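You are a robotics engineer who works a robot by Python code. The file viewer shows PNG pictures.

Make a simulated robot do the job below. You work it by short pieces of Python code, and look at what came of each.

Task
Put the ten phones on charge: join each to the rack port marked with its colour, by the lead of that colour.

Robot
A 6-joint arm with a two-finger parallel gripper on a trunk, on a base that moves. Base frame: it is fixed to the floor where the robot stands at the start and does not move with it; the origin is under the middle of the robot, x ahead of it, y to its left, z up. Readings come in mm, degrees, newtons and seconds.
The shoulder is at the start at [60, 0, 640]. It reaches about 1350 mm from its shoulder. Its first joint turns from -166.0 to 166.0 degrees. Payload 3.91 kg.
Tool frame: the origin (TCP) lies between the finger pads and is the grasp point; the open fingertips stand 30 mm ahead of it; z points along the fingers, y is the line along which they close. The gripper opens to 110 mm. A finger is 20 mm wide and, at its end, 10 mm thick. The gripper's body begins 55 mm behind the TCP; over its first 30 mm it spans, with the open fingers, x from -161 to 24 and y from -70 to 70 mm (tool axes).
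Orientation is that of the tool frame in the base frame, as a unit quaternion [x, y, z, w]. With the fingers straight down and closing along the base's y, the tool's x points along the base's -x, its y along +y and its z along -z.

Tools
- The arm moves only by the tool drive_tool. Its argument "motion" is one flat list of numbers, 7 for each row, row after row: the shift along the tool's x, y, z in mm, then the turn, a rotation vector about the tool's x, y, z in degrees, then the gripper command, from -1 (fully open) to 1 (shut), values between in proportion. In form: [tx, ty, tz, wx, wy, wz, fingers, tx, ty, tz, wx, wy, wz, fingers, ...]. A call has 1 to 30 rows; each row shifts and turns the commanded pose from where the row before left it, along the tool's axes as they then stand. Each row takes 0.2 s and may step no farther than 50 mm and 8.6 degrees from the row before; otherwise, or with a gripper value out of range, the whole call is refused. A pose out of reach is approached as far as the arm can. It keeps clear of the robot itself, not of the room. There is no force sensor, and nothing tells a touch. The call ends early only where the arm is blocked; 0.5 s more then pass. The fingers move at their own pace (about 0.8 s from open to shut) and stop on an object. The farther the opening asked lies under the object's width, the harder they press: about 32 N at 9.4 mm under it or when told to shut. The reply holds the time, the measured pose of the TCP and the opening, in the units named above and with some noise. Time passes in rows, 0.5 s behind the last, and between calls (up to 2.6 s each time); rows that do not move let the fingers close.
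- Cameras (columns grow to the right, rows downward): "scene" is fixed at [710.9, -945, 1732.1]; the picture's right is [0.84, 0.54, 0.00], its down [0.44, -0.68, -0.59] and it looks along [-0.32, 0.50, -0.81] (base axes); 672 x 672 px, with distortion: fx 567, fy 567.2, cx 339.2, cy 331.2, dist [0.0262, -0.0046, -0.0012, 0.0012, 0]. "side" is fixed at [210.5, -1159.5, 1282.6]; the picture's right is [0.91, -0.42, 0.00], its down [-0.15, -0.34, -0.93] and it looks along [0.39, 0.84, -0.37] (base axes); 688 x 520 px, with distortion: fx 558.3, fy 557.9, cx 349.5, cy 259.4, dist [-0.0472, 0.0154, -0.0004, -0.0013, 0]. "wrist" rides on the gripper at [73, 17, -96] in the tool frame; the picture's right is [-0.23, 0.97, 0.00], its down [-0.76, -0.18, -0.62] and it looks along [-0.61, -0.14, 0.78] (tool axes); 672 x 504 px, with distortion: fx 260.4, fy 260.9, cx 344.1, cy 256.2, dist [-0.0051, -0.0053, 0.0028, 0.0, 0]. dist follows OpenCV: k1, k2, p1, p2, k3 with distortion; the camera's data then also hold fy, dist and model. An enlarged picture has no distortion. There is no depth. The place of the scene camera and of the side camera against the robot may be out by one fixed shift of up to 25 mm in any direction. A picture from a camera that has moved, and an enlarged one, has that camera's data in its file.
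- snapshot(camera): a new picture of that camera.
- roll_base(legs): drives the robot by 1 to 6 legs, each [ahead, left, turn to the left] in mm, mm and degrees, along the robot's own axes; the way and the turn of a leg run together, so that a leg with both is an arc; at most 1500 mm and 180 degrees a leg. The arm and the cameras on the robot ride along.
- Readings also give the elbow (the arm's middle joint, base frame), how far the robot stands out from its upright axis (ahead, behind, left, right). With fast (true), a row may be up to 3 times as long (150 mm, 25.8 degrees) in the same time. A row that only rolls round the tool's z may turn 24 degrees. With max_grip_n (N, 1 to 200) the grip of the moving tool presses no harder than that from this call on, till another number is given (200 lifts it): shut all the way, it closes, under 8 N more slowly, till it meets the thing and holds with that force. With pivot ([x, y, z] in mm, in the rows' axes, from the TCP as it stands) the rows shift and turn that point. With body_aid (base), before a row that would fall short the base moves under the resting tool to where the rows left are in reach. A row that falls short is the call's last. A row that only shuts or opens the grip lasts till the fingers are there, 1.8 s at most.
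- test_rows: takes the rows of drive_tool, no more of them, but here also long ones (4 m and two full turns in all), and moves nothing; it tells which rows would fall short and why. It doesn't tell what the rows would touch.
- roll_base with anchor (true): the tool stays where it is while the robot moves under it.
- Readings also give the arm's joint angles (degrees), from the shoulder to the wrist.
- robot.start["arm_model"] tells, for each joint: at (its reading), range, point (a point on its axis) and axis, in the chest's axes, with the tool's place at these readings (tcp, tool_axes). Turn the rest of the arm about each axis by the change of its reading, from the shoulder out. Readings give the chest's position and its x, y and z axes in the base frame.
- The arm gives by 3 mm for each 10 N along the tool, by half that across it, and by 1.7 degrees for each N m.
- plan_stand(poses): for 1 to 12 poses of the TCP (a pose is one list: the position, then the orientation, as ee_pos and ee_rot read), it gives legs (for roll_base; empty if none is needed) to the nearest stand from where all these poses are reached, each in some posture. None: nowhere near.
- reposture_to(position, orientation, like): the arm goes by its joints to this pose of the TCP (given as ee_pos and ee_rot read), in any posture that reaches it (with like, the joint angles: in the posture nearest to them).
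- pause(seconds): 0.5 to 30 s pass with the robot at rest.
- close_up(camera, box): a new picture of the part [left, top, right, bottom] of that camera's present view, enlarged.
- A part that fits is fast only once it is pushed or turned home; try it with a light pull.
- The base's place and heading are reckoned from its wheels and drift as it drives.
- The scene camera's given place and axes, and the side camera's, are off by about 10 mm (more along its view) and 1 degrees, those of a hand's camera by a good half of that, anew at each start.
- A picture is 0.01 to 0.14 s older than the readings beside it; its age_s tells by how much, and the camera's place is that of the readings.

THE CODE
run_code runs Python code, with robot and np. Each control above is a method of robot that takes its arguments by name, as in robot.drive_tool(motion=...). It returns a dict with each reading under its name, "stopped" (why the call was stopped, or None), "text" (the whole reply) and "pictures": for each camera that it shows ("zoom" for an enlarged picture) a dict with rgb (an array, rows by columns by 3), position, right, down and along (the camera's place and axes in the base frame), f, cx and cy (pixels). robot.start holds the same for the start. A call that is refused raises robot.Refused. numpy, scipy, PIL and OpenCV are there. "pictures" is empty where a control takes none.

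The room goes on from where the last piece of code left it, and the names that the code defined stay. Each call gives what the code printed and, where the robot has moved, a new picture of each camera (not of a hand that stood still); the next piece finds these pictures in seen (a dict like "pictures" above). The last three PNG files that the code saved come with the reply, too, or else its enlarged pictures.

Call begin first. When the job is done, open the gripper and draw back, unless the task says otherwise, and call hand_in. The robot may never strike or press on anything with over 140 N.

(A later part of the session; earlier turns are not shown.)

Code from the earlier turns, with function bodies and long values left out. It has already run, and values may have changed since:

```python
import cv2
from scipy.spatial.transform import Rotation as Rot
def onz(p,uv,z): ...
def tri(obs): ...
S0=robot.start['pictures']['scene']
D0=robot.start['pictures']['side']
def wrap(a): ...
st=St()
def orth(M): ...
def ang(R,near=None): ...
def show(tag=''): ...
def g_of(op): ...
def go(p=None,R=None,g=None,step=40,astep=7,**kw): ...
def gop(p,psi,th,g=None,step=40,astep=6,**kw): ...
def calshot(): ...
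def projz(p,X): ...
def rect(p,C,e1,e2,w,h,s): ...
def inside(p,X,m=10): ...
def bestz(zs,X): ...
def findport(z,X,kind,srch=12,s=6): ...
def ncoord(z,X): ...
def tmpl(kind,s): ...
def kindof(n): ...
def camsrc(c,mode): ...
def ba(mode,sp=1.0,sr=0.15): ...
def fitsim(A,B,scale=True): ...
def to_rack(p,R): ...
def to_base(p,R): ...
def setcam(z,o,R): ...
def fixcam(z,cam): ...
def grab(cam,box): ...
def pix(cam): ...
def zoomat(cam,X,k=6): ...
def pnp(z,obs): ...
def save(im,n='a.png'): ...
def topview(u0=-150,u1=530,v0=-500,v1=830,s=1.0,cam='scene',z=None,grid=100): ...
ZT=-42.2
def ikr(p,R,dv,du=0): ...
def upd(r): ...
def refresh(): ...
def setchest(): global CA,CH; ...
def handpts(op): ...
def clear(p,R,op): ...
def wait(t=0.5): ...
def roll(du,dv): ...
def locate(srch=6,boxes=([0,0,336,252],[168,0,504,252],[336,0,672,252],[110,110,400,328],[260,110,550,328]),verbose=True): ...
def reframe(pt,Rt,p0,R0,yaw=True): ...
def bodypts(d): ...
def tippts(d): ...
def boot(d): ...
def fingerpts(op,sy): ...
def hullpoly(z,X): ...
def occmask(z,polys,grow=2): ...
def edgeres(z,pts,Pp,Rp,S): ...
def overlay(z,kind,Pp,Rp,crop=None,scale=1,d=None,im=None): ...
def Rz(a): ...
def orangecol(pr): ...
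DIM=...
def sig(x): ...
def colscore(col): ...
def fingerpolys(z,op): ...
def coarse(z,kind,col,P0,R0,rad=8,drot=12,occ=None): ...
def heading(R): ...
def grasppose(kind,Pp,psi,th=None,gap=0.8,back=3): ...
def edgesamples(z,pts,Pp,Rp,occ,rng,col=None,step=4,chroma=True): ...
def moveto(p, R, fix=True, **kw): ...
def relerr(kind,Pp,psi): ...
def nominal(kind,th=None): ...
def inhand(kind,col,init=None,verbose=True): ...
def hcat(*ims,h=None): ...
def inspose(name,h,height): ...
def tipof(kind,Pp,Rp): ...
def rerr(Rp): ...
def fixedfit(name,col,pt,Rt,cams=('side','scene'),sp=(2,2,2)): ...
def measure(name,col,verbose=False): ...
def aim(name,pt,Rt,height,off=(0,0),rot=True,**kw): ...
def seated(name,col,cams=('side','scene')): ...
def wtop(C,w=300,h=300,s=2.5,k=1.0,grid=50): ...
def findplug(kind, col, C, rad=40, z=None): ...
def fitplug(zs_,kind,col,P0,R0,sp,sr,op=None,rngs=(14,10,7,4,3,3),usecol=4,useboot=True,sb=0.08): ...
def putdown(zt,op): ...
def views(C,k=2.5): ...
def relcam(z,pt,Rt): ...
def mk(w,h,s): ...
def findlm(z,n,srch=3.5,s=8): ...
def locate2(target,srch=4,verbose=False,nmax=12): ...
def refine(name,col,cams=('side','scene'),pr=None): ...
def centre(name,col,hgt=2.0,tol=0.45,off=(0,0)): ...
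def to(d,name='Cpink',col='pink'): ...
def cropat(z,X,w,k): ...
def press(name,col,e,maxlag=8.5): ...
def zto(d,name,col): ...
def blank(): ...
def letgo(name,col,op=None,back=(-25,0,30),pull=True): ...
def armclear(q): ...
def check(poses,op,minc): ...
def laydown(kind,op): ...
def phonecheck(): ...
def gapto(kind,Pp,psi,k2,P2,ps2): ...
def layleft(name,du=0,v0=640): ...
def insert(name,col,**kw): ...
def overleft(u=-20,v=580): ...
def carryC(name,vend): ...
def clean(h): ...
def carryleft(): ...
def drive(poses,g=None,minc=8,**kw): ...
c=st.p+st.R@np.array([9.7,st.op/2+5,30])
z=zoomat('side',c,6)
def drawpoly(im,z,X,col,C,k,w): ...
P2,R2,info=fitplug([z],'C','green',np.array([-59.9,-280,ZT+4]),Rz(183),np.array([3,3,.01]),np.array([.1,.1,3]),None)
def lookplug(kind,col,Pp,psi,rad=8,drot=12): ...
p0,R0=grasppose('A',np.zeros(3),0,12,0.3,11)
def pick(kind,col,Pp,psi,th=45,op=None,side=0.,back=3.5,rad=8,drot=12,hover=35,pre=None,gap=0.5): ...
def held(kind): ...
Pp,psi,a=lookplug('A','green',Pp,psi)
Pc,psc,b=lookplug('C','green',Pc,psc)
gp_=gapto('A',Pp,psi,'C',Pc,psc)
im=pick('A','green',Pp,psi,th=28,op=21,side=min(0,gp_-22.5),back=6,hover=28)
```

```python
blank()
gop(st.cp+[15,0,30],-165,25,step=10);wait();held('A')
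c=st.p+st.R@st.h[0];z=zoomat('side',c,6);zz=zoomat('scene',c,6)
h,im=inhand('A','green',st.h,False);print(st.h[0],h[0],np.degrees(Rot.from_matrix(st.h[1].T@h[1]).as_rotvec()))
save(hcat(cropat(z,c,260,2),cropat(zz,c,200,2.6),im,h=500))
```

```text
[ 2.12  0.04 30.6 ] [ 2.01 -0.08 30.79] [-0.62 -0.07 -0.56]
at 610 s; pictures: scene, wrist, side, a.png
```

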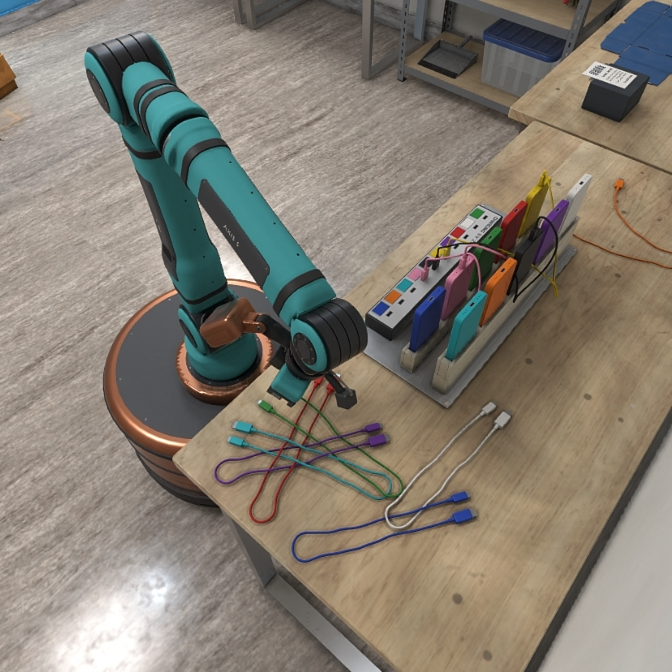

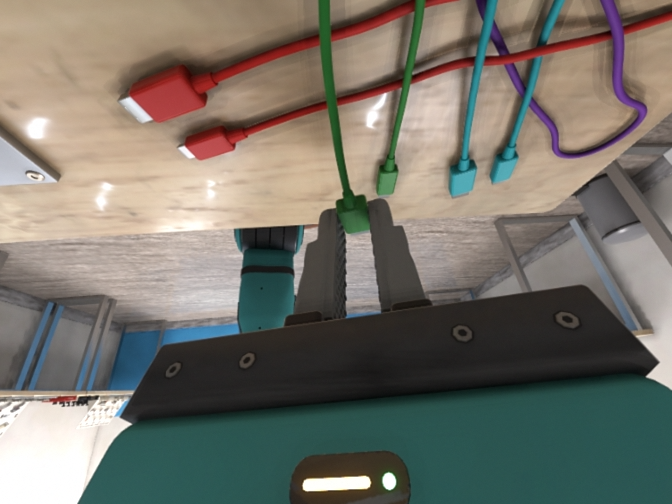

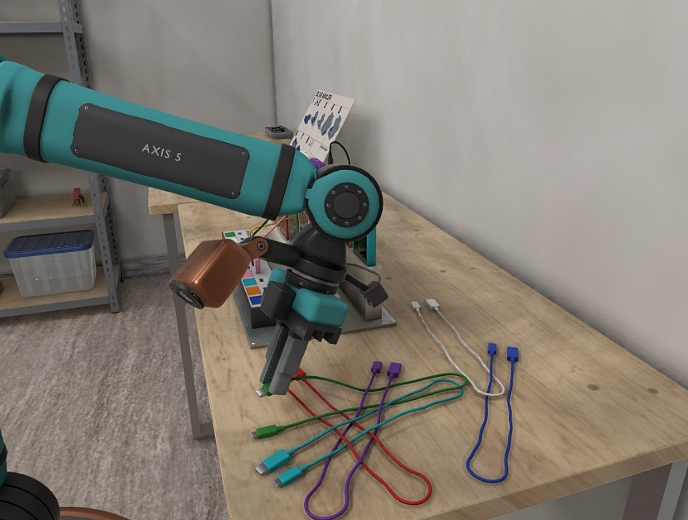

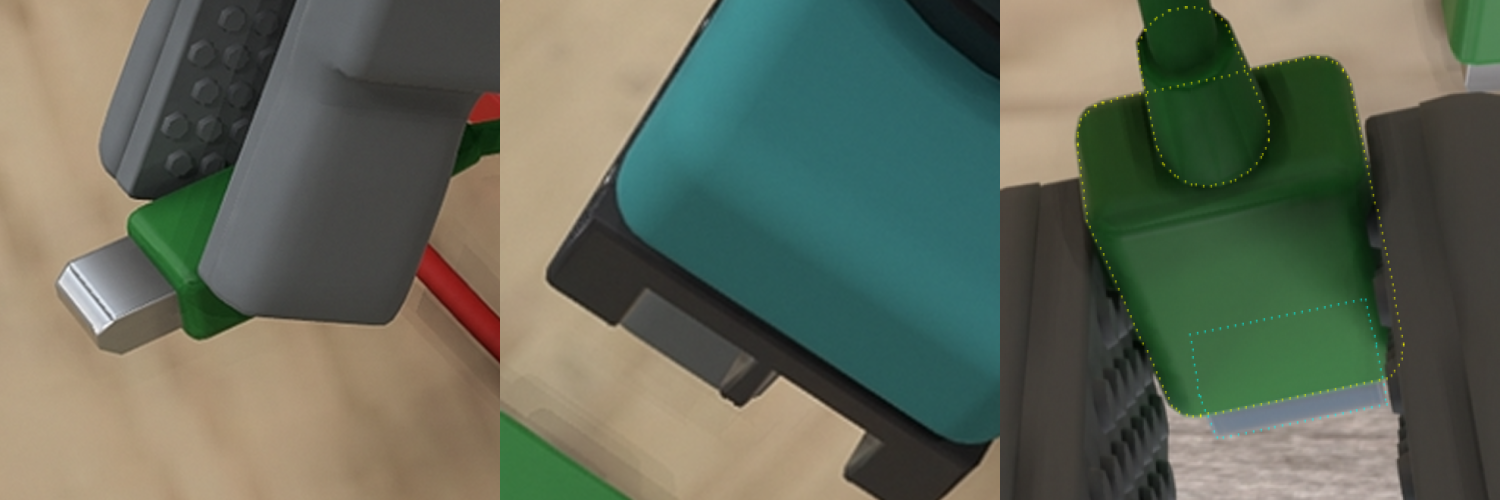

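```python
blank()
gop([40,-230,150],-130,15,step=12);held('A')
gop([90,-215,260],-70,20,step=12);wait();held('A');a=views([60,-270,20],2.5)
gop([130,-210,380],-10,35,step=12);wait();held('A');b=views([60,-270,50],2.2)
save(np.vstack([a,b]),'b.png')
```

```text
at 620 s; pictures: scene, wrist, side, a.png, b.png
```

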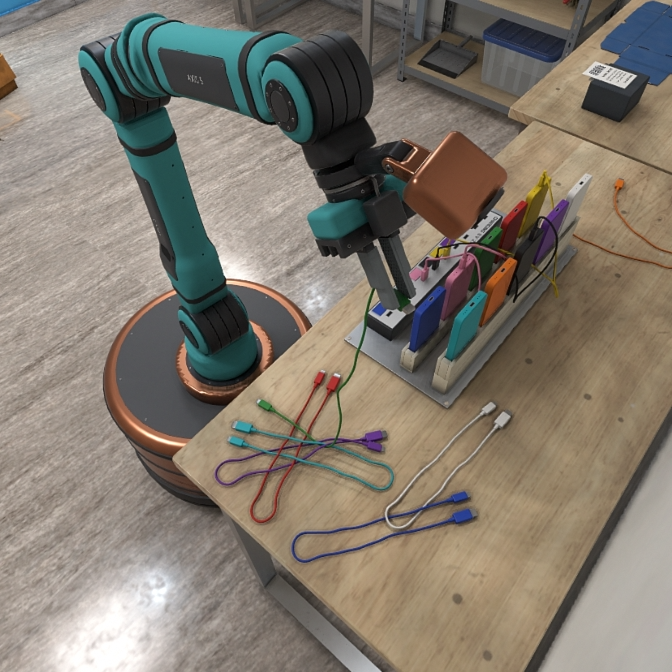

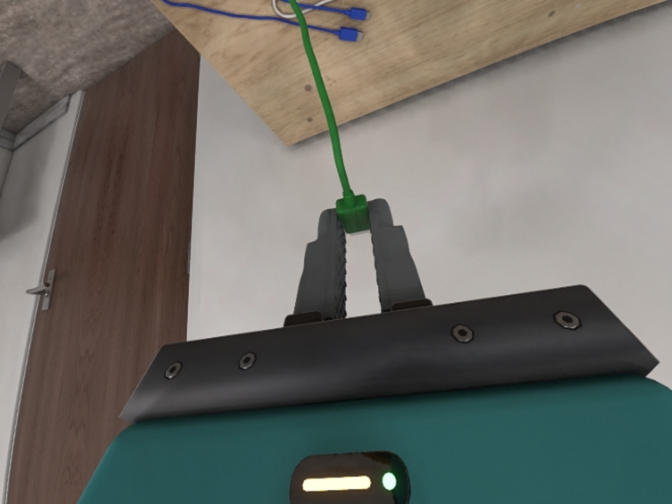

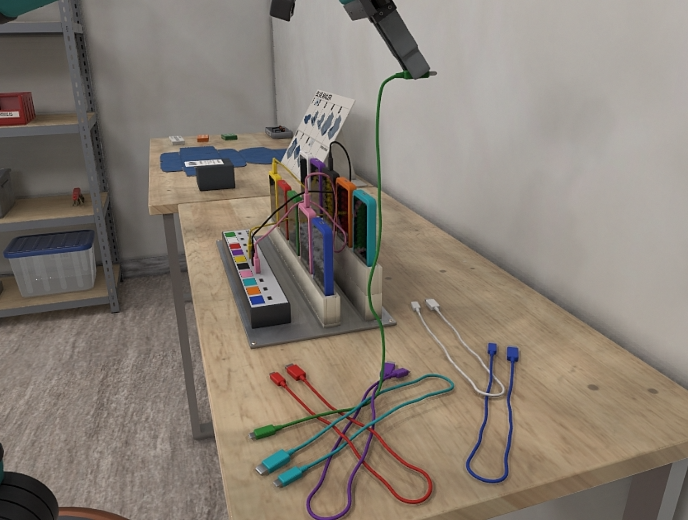

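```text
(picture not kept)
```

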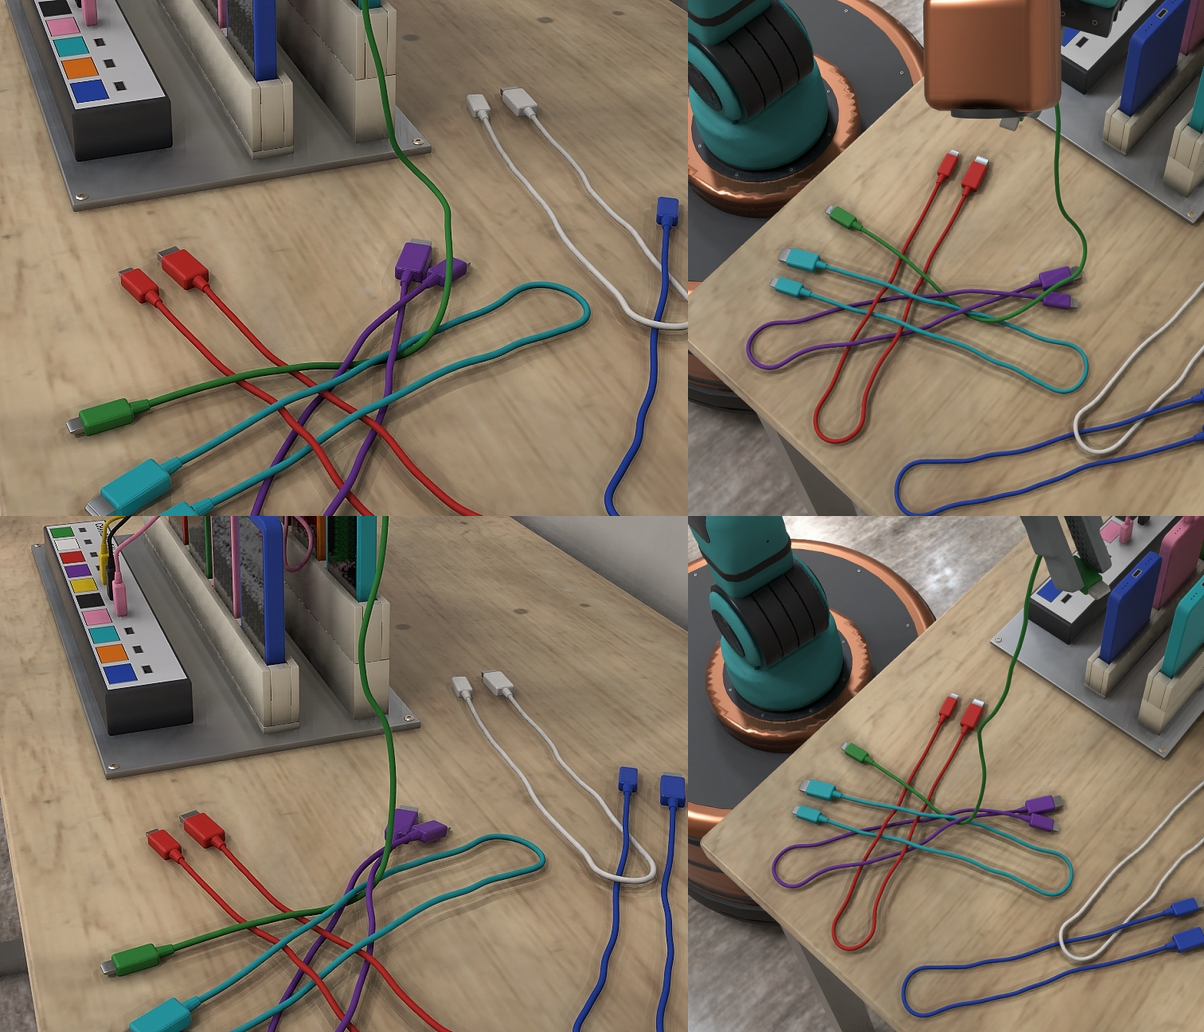

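```python
blank()
gop([135,-205,480],10,50,step=8);wait();held('A');a=views([60,-270,30],3)
gop([135,-205,570],20,58,step=8);wait(1);held('A');b=views([60,-270,50],3)
save(np.vstack([a,b]))
```

```text
at 628 s; pictures: scene, wrist, side, a.png
```

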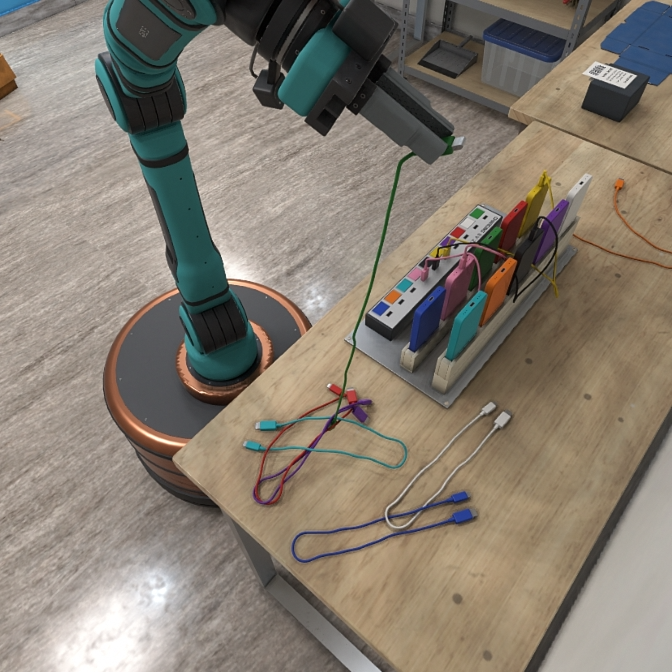

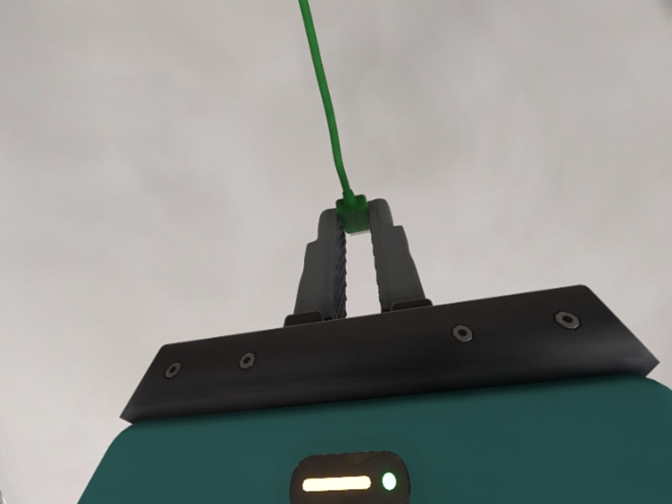

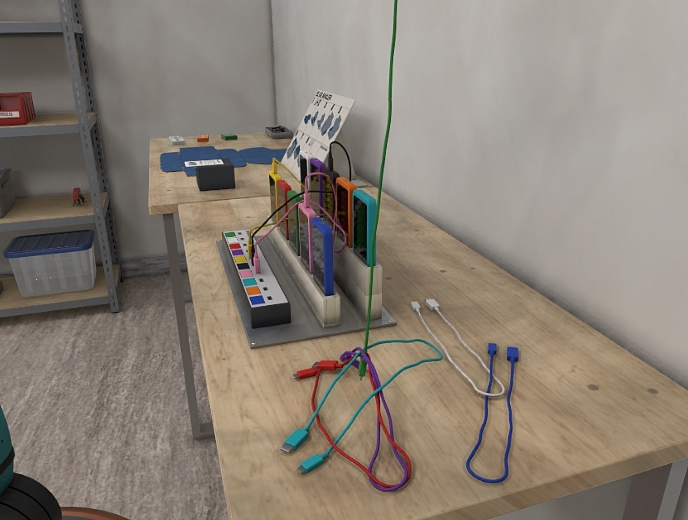

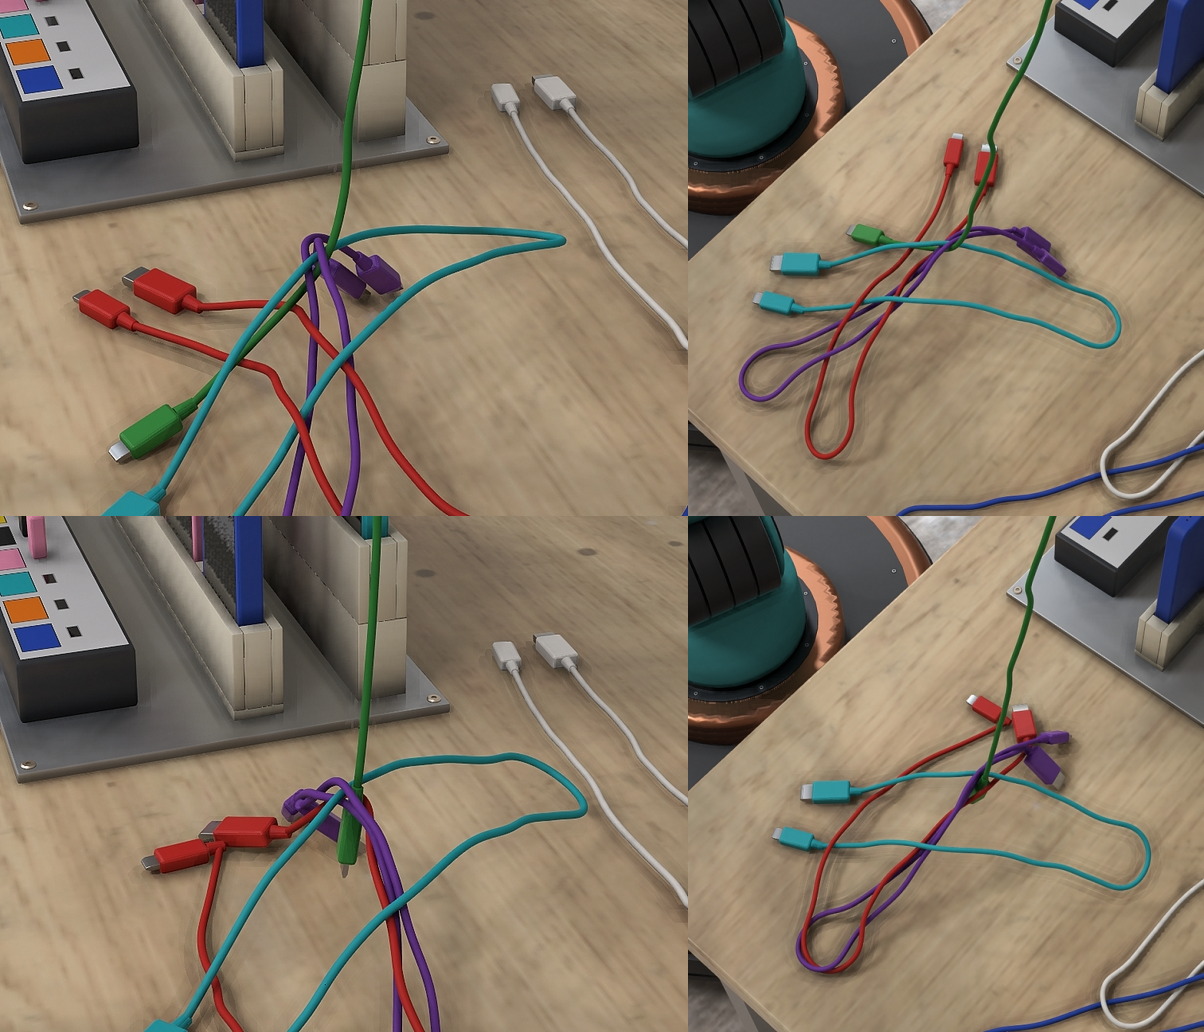

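```python
blank()
X,e=tri([(fixcam(D0,'side'),(362,355)),(fixcam(S0,'scene'),(335,418))]);print(X,e)
save(hcat(cropat(zoomat('side',X,6),X,400,1.7),cropat(zoomat('scene',X,6),X,400,1.7)))
```

```text
[  70.87 -241.79   19.48] [1.08 1.08]
at 628 s; pictures: a.png
```

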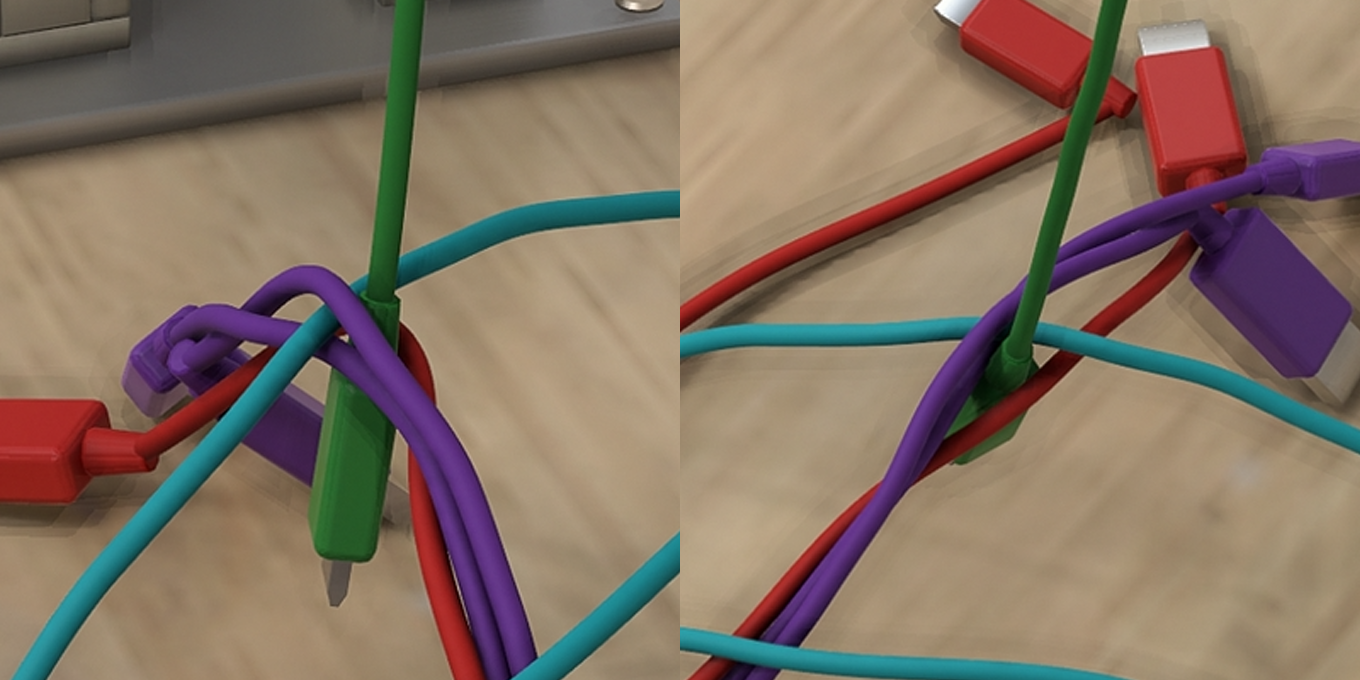

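```python
blank()
p0=st.cp.copy();R0=st.cR.copy()
poses=[(p0+[0,0,dz],R0) for dz in(-20,28,-20,28,-20,28,0)]
drive(poses);wait(1.5);held('A')
save(hcat(cropat(zoomat('side',X,4),X,500,1.2),cropat(zoomat('scene',X,4),X,500,1.2)))
```

```text
at 633 s; pictures: scene, wrist, side, a.png
```

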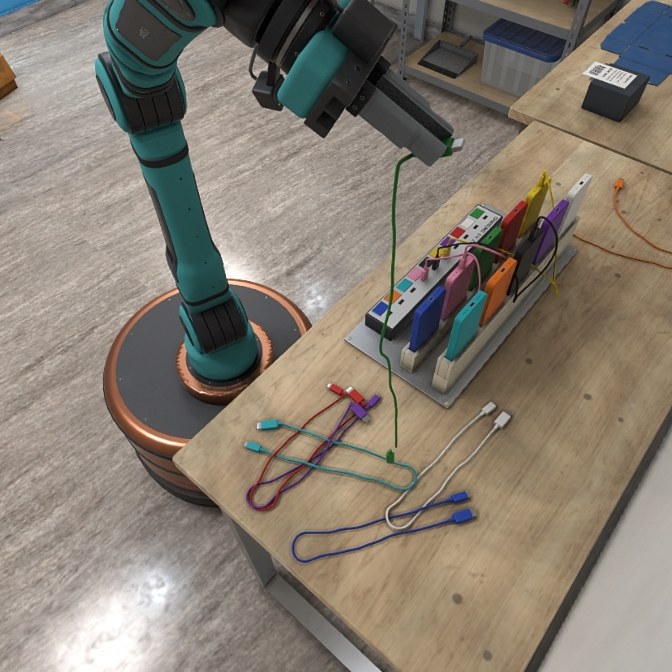

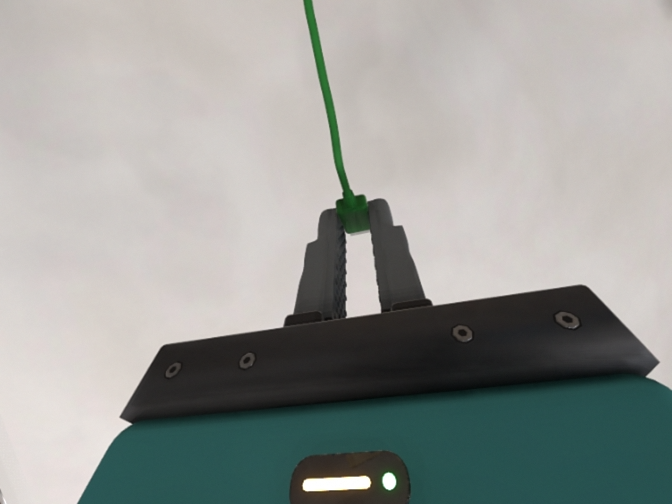

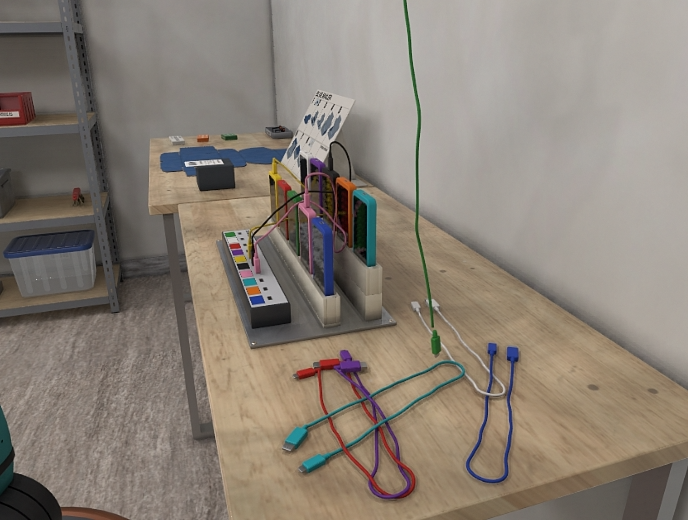

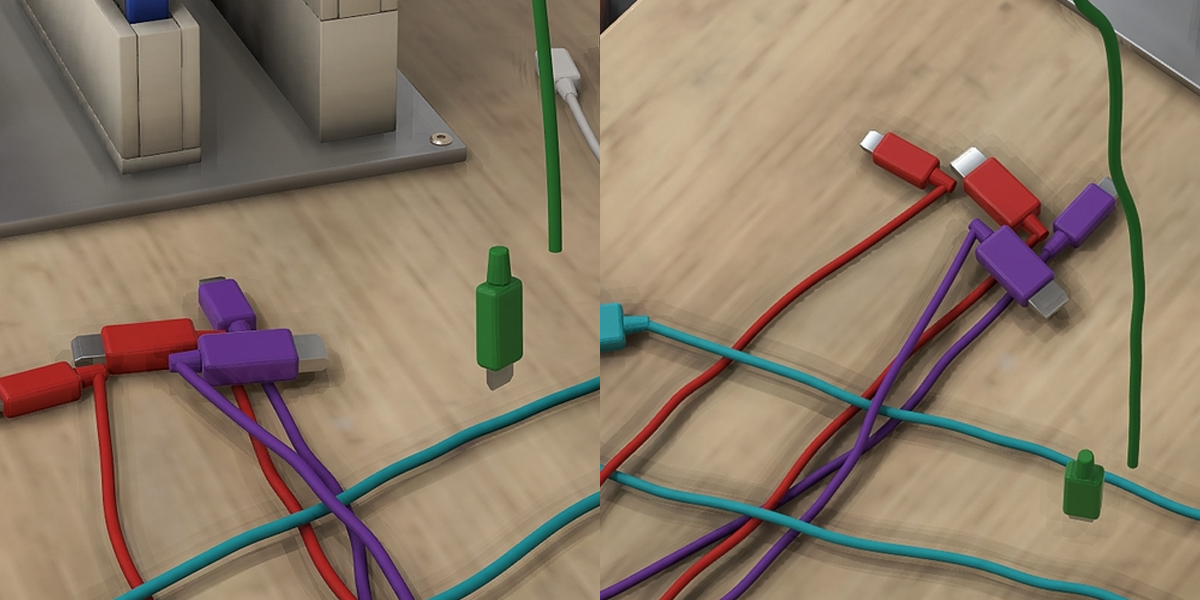

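```python
blank();ims=[]
for t in(3,4):
    wait(t);Xc=np.array([100,-220,10.]);ims.append(hcat(zoomat('side',Xc,4)['rgb'],zoomat('scene',Xc,4)['rgb'],h=400))
save(np.vstack(ims))
```

```text
at 643 s; pictures: scene, wrist, side, a.png
```

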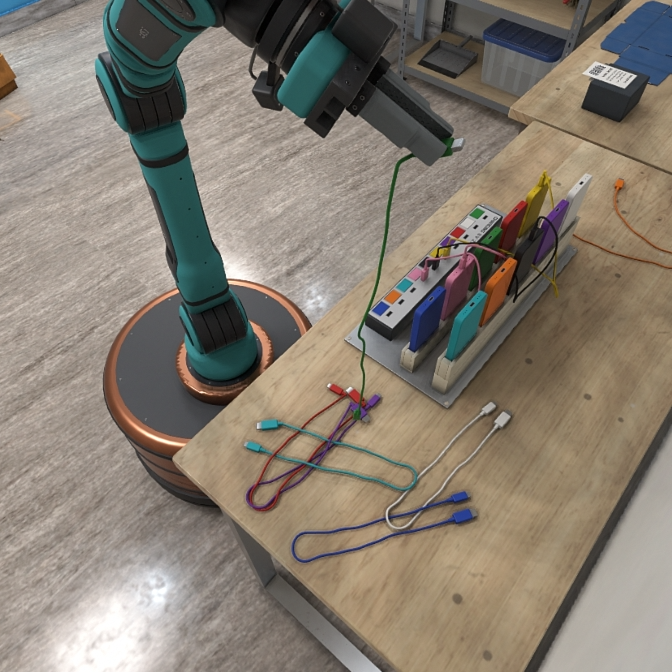

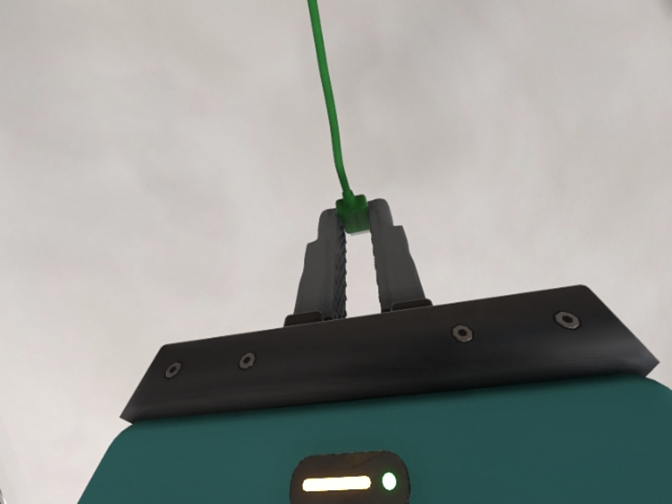

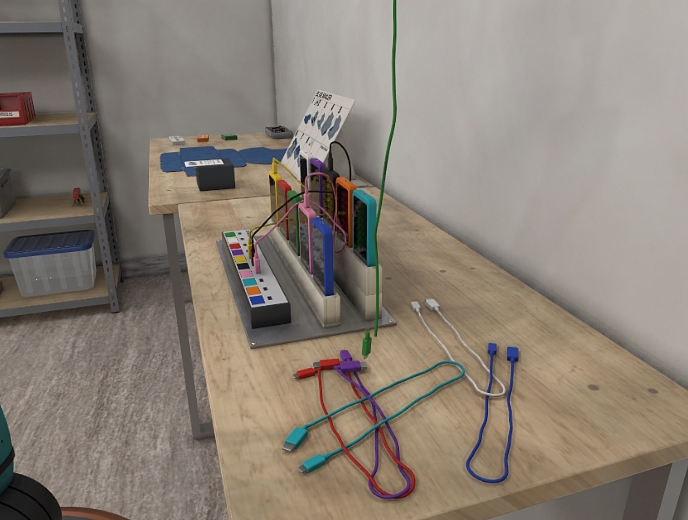

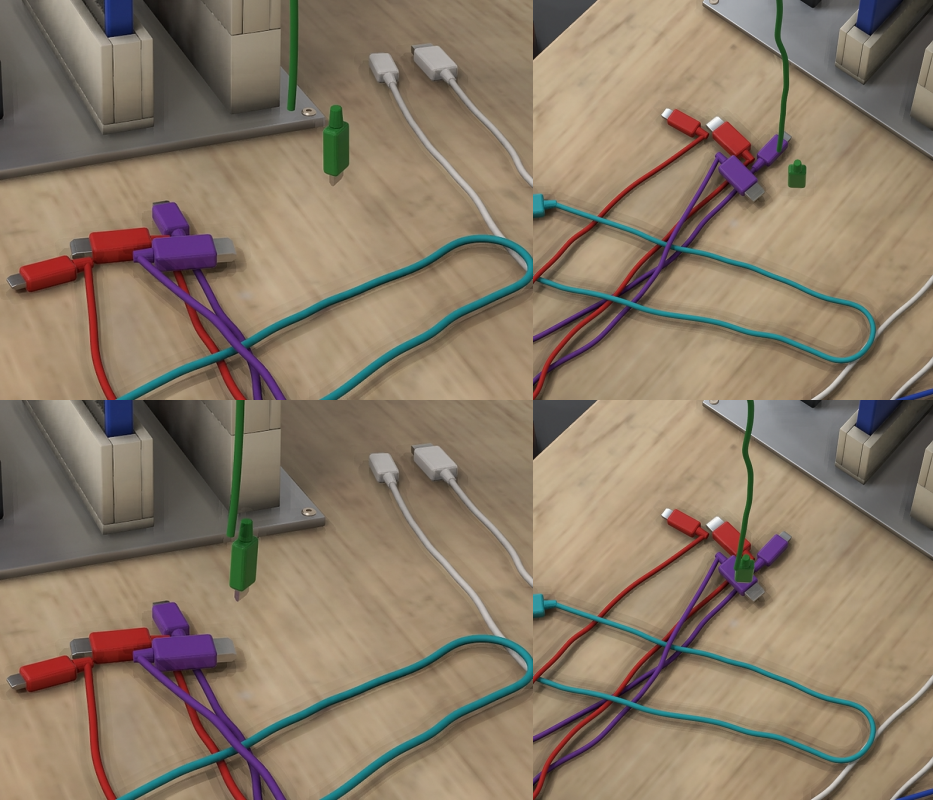

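```python
blank()
def carryleft(z=600):
    d=st.th-45
    gop([-90,-140,z],30,75+d,step=18)
    gop([-100,300,z],70,80+d,step=22)
    gop([-70,500,z-15],85,88+d,step=18)
    gop([-30,620,560],90,90+d,step=12);wait(1.5);held('A')
gop([125,-205,615],25,58,step=10)
carryleft(615)
gop([-5,660,520],90,68,step=6);wait(2);show()
save(views([0,620,30],3.5))
```

```text
p [  2.27 658.56 521.49] ang [89.83 68.64  0.22] op 14.9 q [-47.5  23.4   0.   35.1  37.9  63.  -34.2] err [ 7.27 -1.44  1.49] stopped None
at 672 s; pictures: scene, wrist, side, a.png
```

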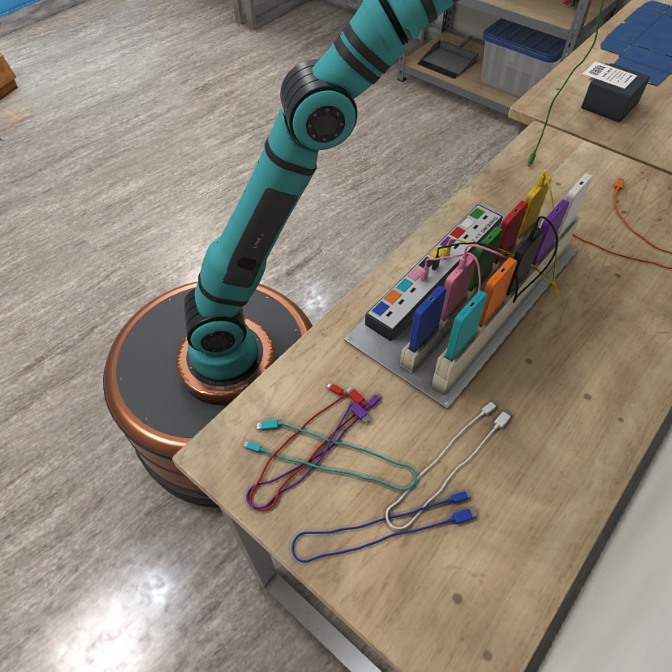

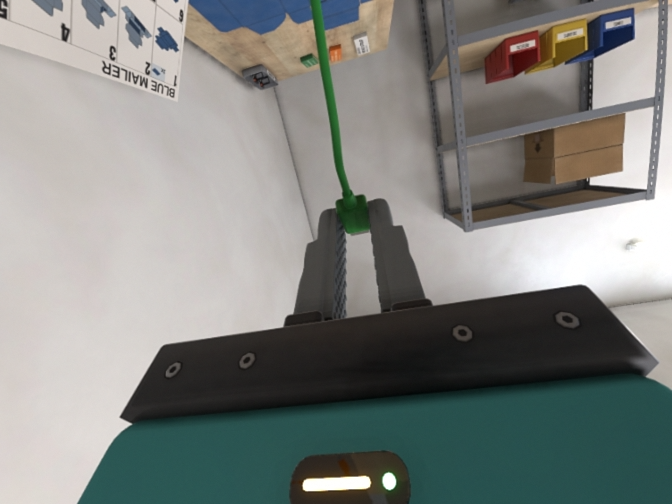

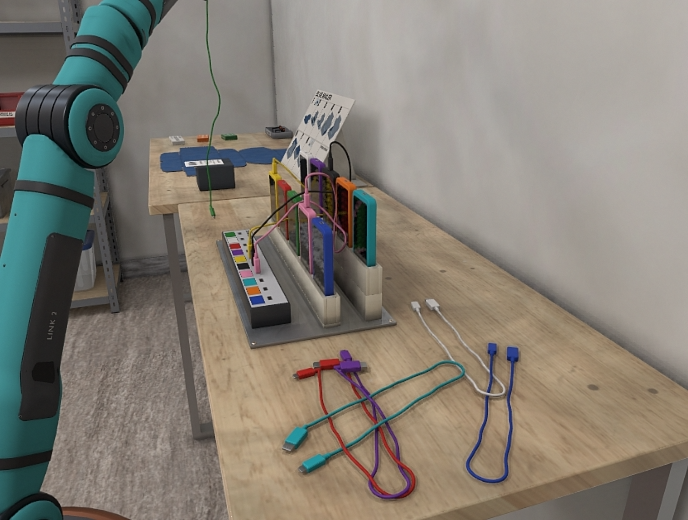

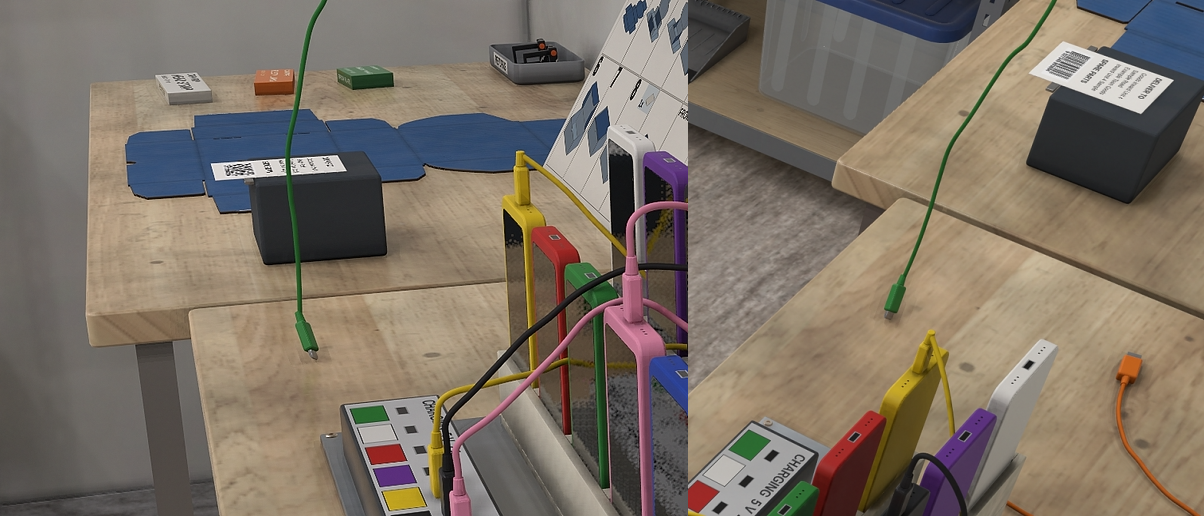

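```python
blank()
def resync(off=(0,1.0,3.0)):
    ps=[];wait();st.cp,st.cR=st.p+np.array(off),st.R.copy();st.psi=ang(st.R,st.psi)[0]
resync()
gop([0,690,545],90,80,step=8);wait(1.5)
gop([0,690,520],90,80,step=5)
gop([0,600,503],90,78,step=8)
gop([0,540,470],90,65,step=8);wait();a=views([0,620,0],5)
gop([0,470,350],90,35,step=12)
gop([-25,400,230],130,-5,step=15,astep=5)
gop([-50,350,140],180,-62,step=15,astep=5);held('A')
p,R=inspose('Agreen',st.h,30);print(ang(R),clear(*inspose('Agreen',st.h,-9),15));go(p,R,step=12);wait();show()
pt,Rt,im=refine('Agreen','green');pt,Rt,e=measure('Agreen','green',True)
save(im);save(views([0,500,0],3.5),'b.png')
```

```text
[-180.    -58.47    0.  ] (np.float64(3.9858965980337544), 'strip', array([-10. ,  -7.5,  30. ]))
 p [-27.87 338.7   65.06] ang [179.86 -58.54   0.35] op 14.9 q [-57.5  -5.8   0.  118.6 -66.4  56.8 -82.1] err [-0.68 -3.34 -2.14] stopped None
  refine x [-1.62  0.06  0.69 -0.04 -0.45 -0.06 -0.14 -0.1  -0.09] [83, 42, 56] 0.25
  marks ['Ared', 'Sred', 'Apurple', 'Spurple', 'Syellow'] e [0.56 0.71 1.21 1.03 0.3 ] dp [-0.67  1.21  0.82] dr [-0.03  0.04  0.04]
  wrist: tip [-2.19 -2.46 30.32] rot [-0.32  0.41 -0.06]
at 698 s; pictures: scene, wrist, side, a.png, b.png
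```

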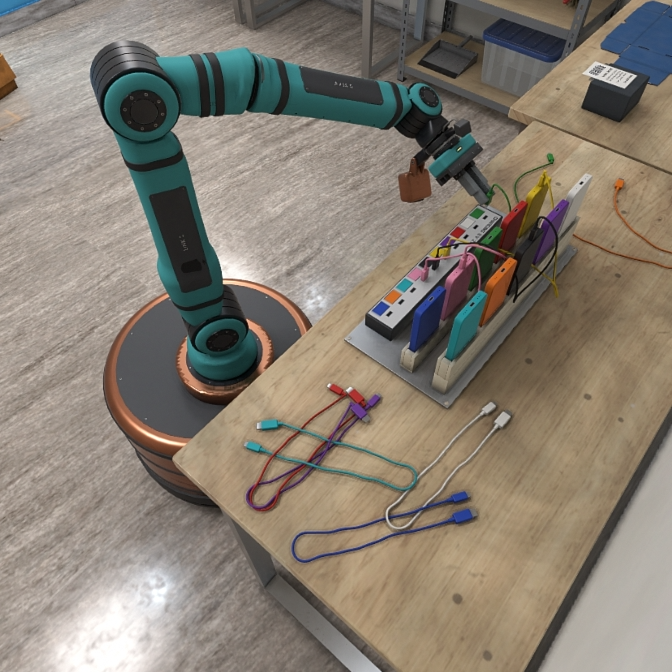

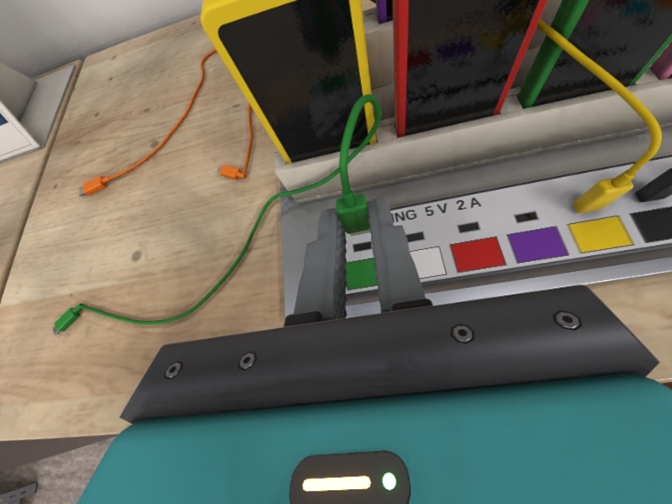

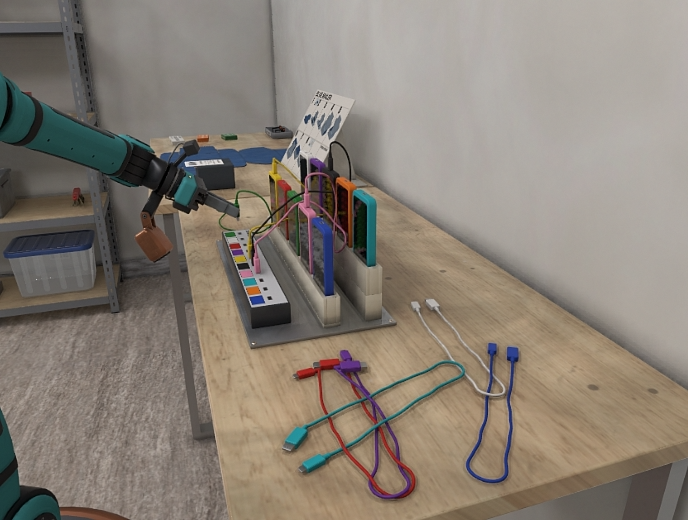

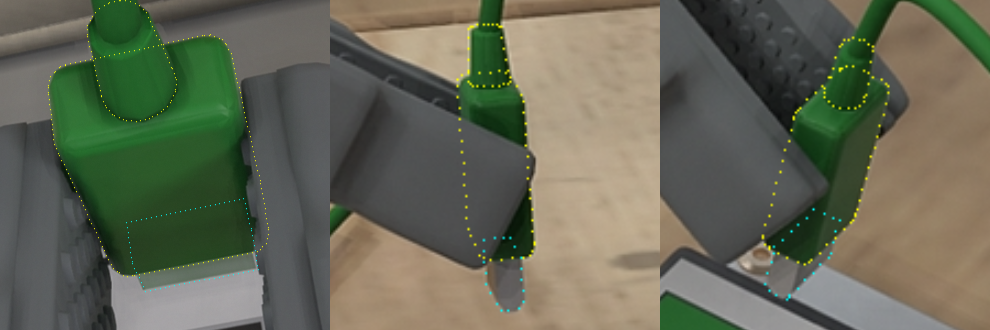

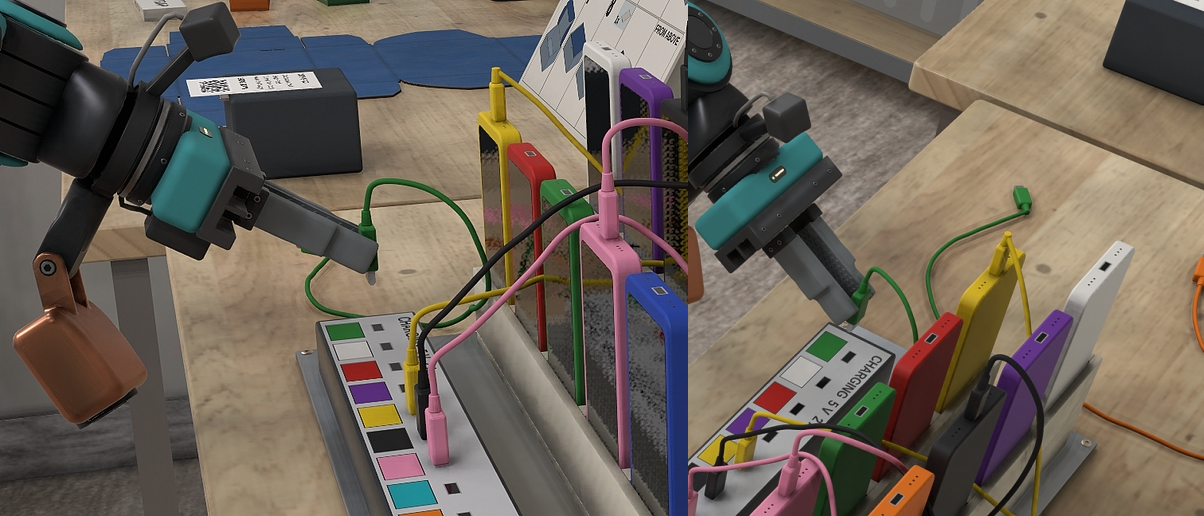

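```python
blank()
im=insert('Agreen','green',back=(-30,0,25));save(im)
X=onz(fixcam(S0,'scene'),(550,159),ZT+5);print(X)
overleft(X[0],X[1]-10)
Pp,psi=findplug('C','green',X,30);save(hcat(wtop([0,640],260,200,2),zoomat('wrist',Pp,6)['rgb']),'b.png')
```

```text
wrist: tip [-2.19 -2.46 30.32] rot [-0.32  0.41 -0.06]
  marks ['Ared', 'Sred', 'Apurple', 'Spurple'] e [0.34 0.98 1.38 1.71] dp [-1.26  1.37  0.48] dr [-0.01  0.05 -0.01]
  wrist: tip [ 0.28 -0.68  7.56] rot [-0.12  0.07 -0.02]
  wrist: tip [-0.36  0.5   4.27] rot [-0.05  0.02  0.01]
  marks ['Ared', 'Sred', 'Apurple', 'Spurple'] e [0.31 1.03 1.34 1.49] dp [-1.83  1.54  0.23] dr [-0.01  0.05 -0.02]
  wrist: tip [0.35 0.09 1.72] rot [-0.09  0.23 -0.01]
cmd -5.0  wrist: tip [-0.12 -0.03 -3.15] rot [-0.02 -0.2  -0.01]
cmd -12.0  wrist: tip [-0.11 -0.08 -9.1 ] rot [-0.06 -0.54 -0.02]
cmd -14.0  wrist: tip [-0.07 -0.07 -9.14] rot [ 0.04 -0.68  0.02]
cmd -7.4  wrist: tip [-0.14 -0.07 -9.13] rot [-0.04  0.45  0.02]
seated? Agreen tip [ 0.01  0.17 -9.22] rot [ 0.41 -0.19 -0.3 ] 158 0.29
[ -2.77 659.95 -37.2 ]
find C green [ -4.27 666.95 -38.2 ] 128 0.72
at 718 s; pictures: scene, wrist, side, a.png, b.png
```

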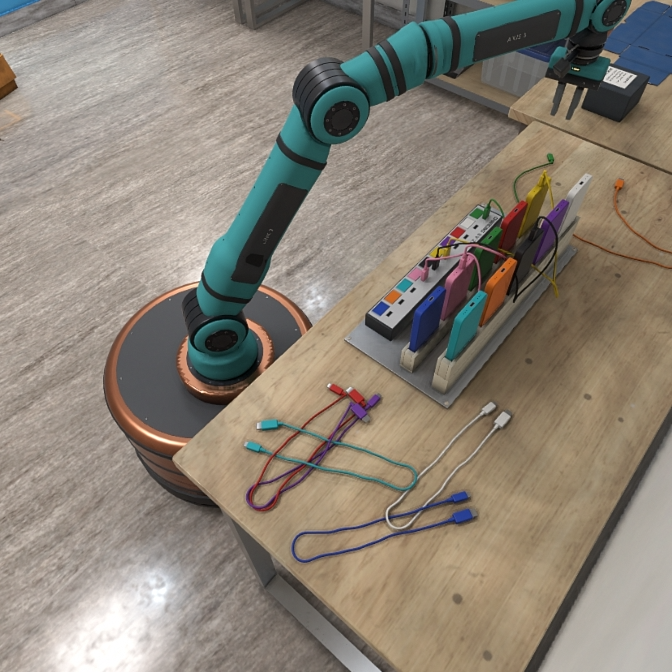

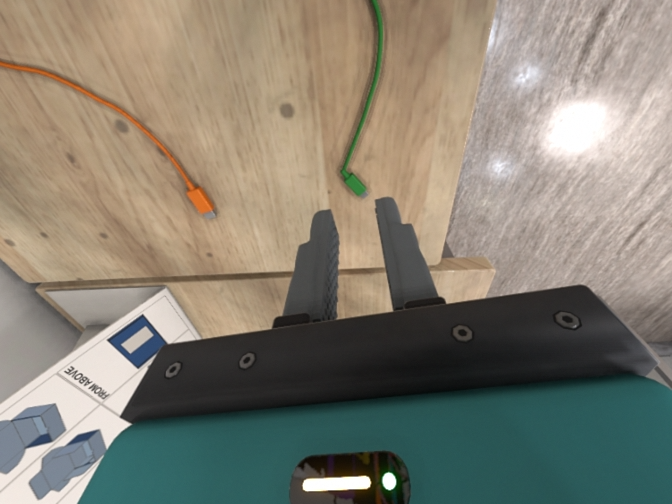

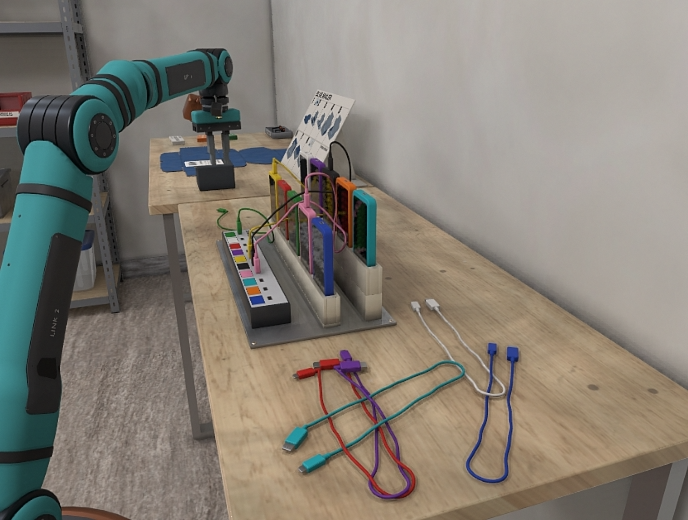

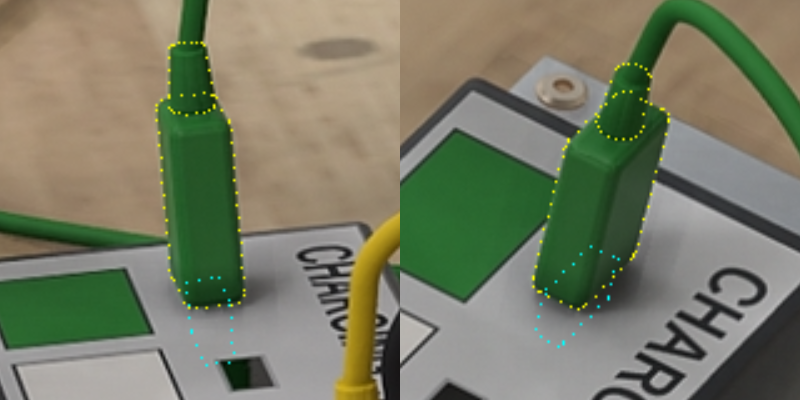

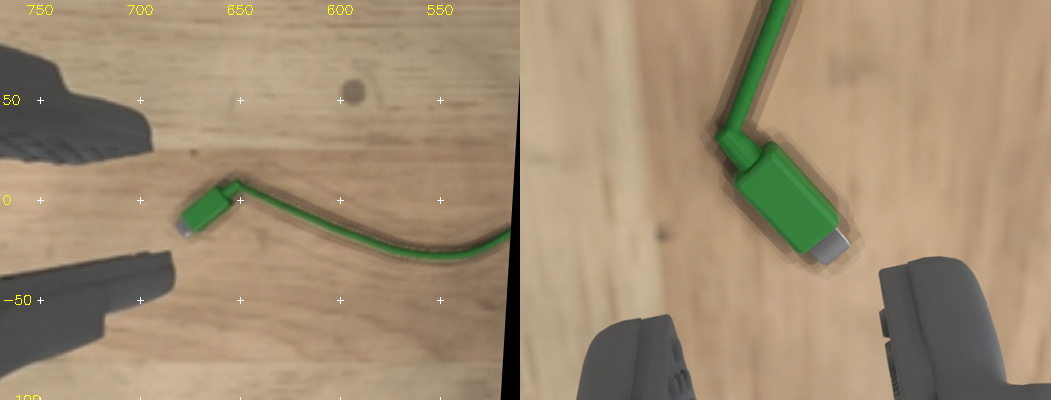

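```python
blank()
gop([10,650,90],125,20)
im=pick('C','green',Pp,psi,op=22);save(im)
gop([st.cp[0]-10,st.cp[1]-25,110],st.psi,40,step=20)
gop([-20,520,290],150,0,step=22,astep=5)
gop([0,330,440],180,-45,step=22,astep=5);held('C')
gop([110,280,410],180,-45,step=12);wait(1)
save(views([70,300,150],3),'b.png')
```

```text
look C green [ -5.81 667.31 -38.33] psi 129.0 score 0.54 95 0.19 bias -0.12
look C green [ -6.41 668.15 -38.25] psi 129.1 score 0.47 83 0.15 bias -0.06
look C green [ -7.93 670.1  -38.16] psi 129.4 score 0.00 72 0.2 bias 0.08
  to go [ 4.15 -1.06 -1.63] give 2.3
  opening 11.1
  in hand [-1.68  0.35 -0.28] [-0.07 -3.93 -0.67]
at 739 s; pictures: scene, wrist, side, a.png, b.png
```

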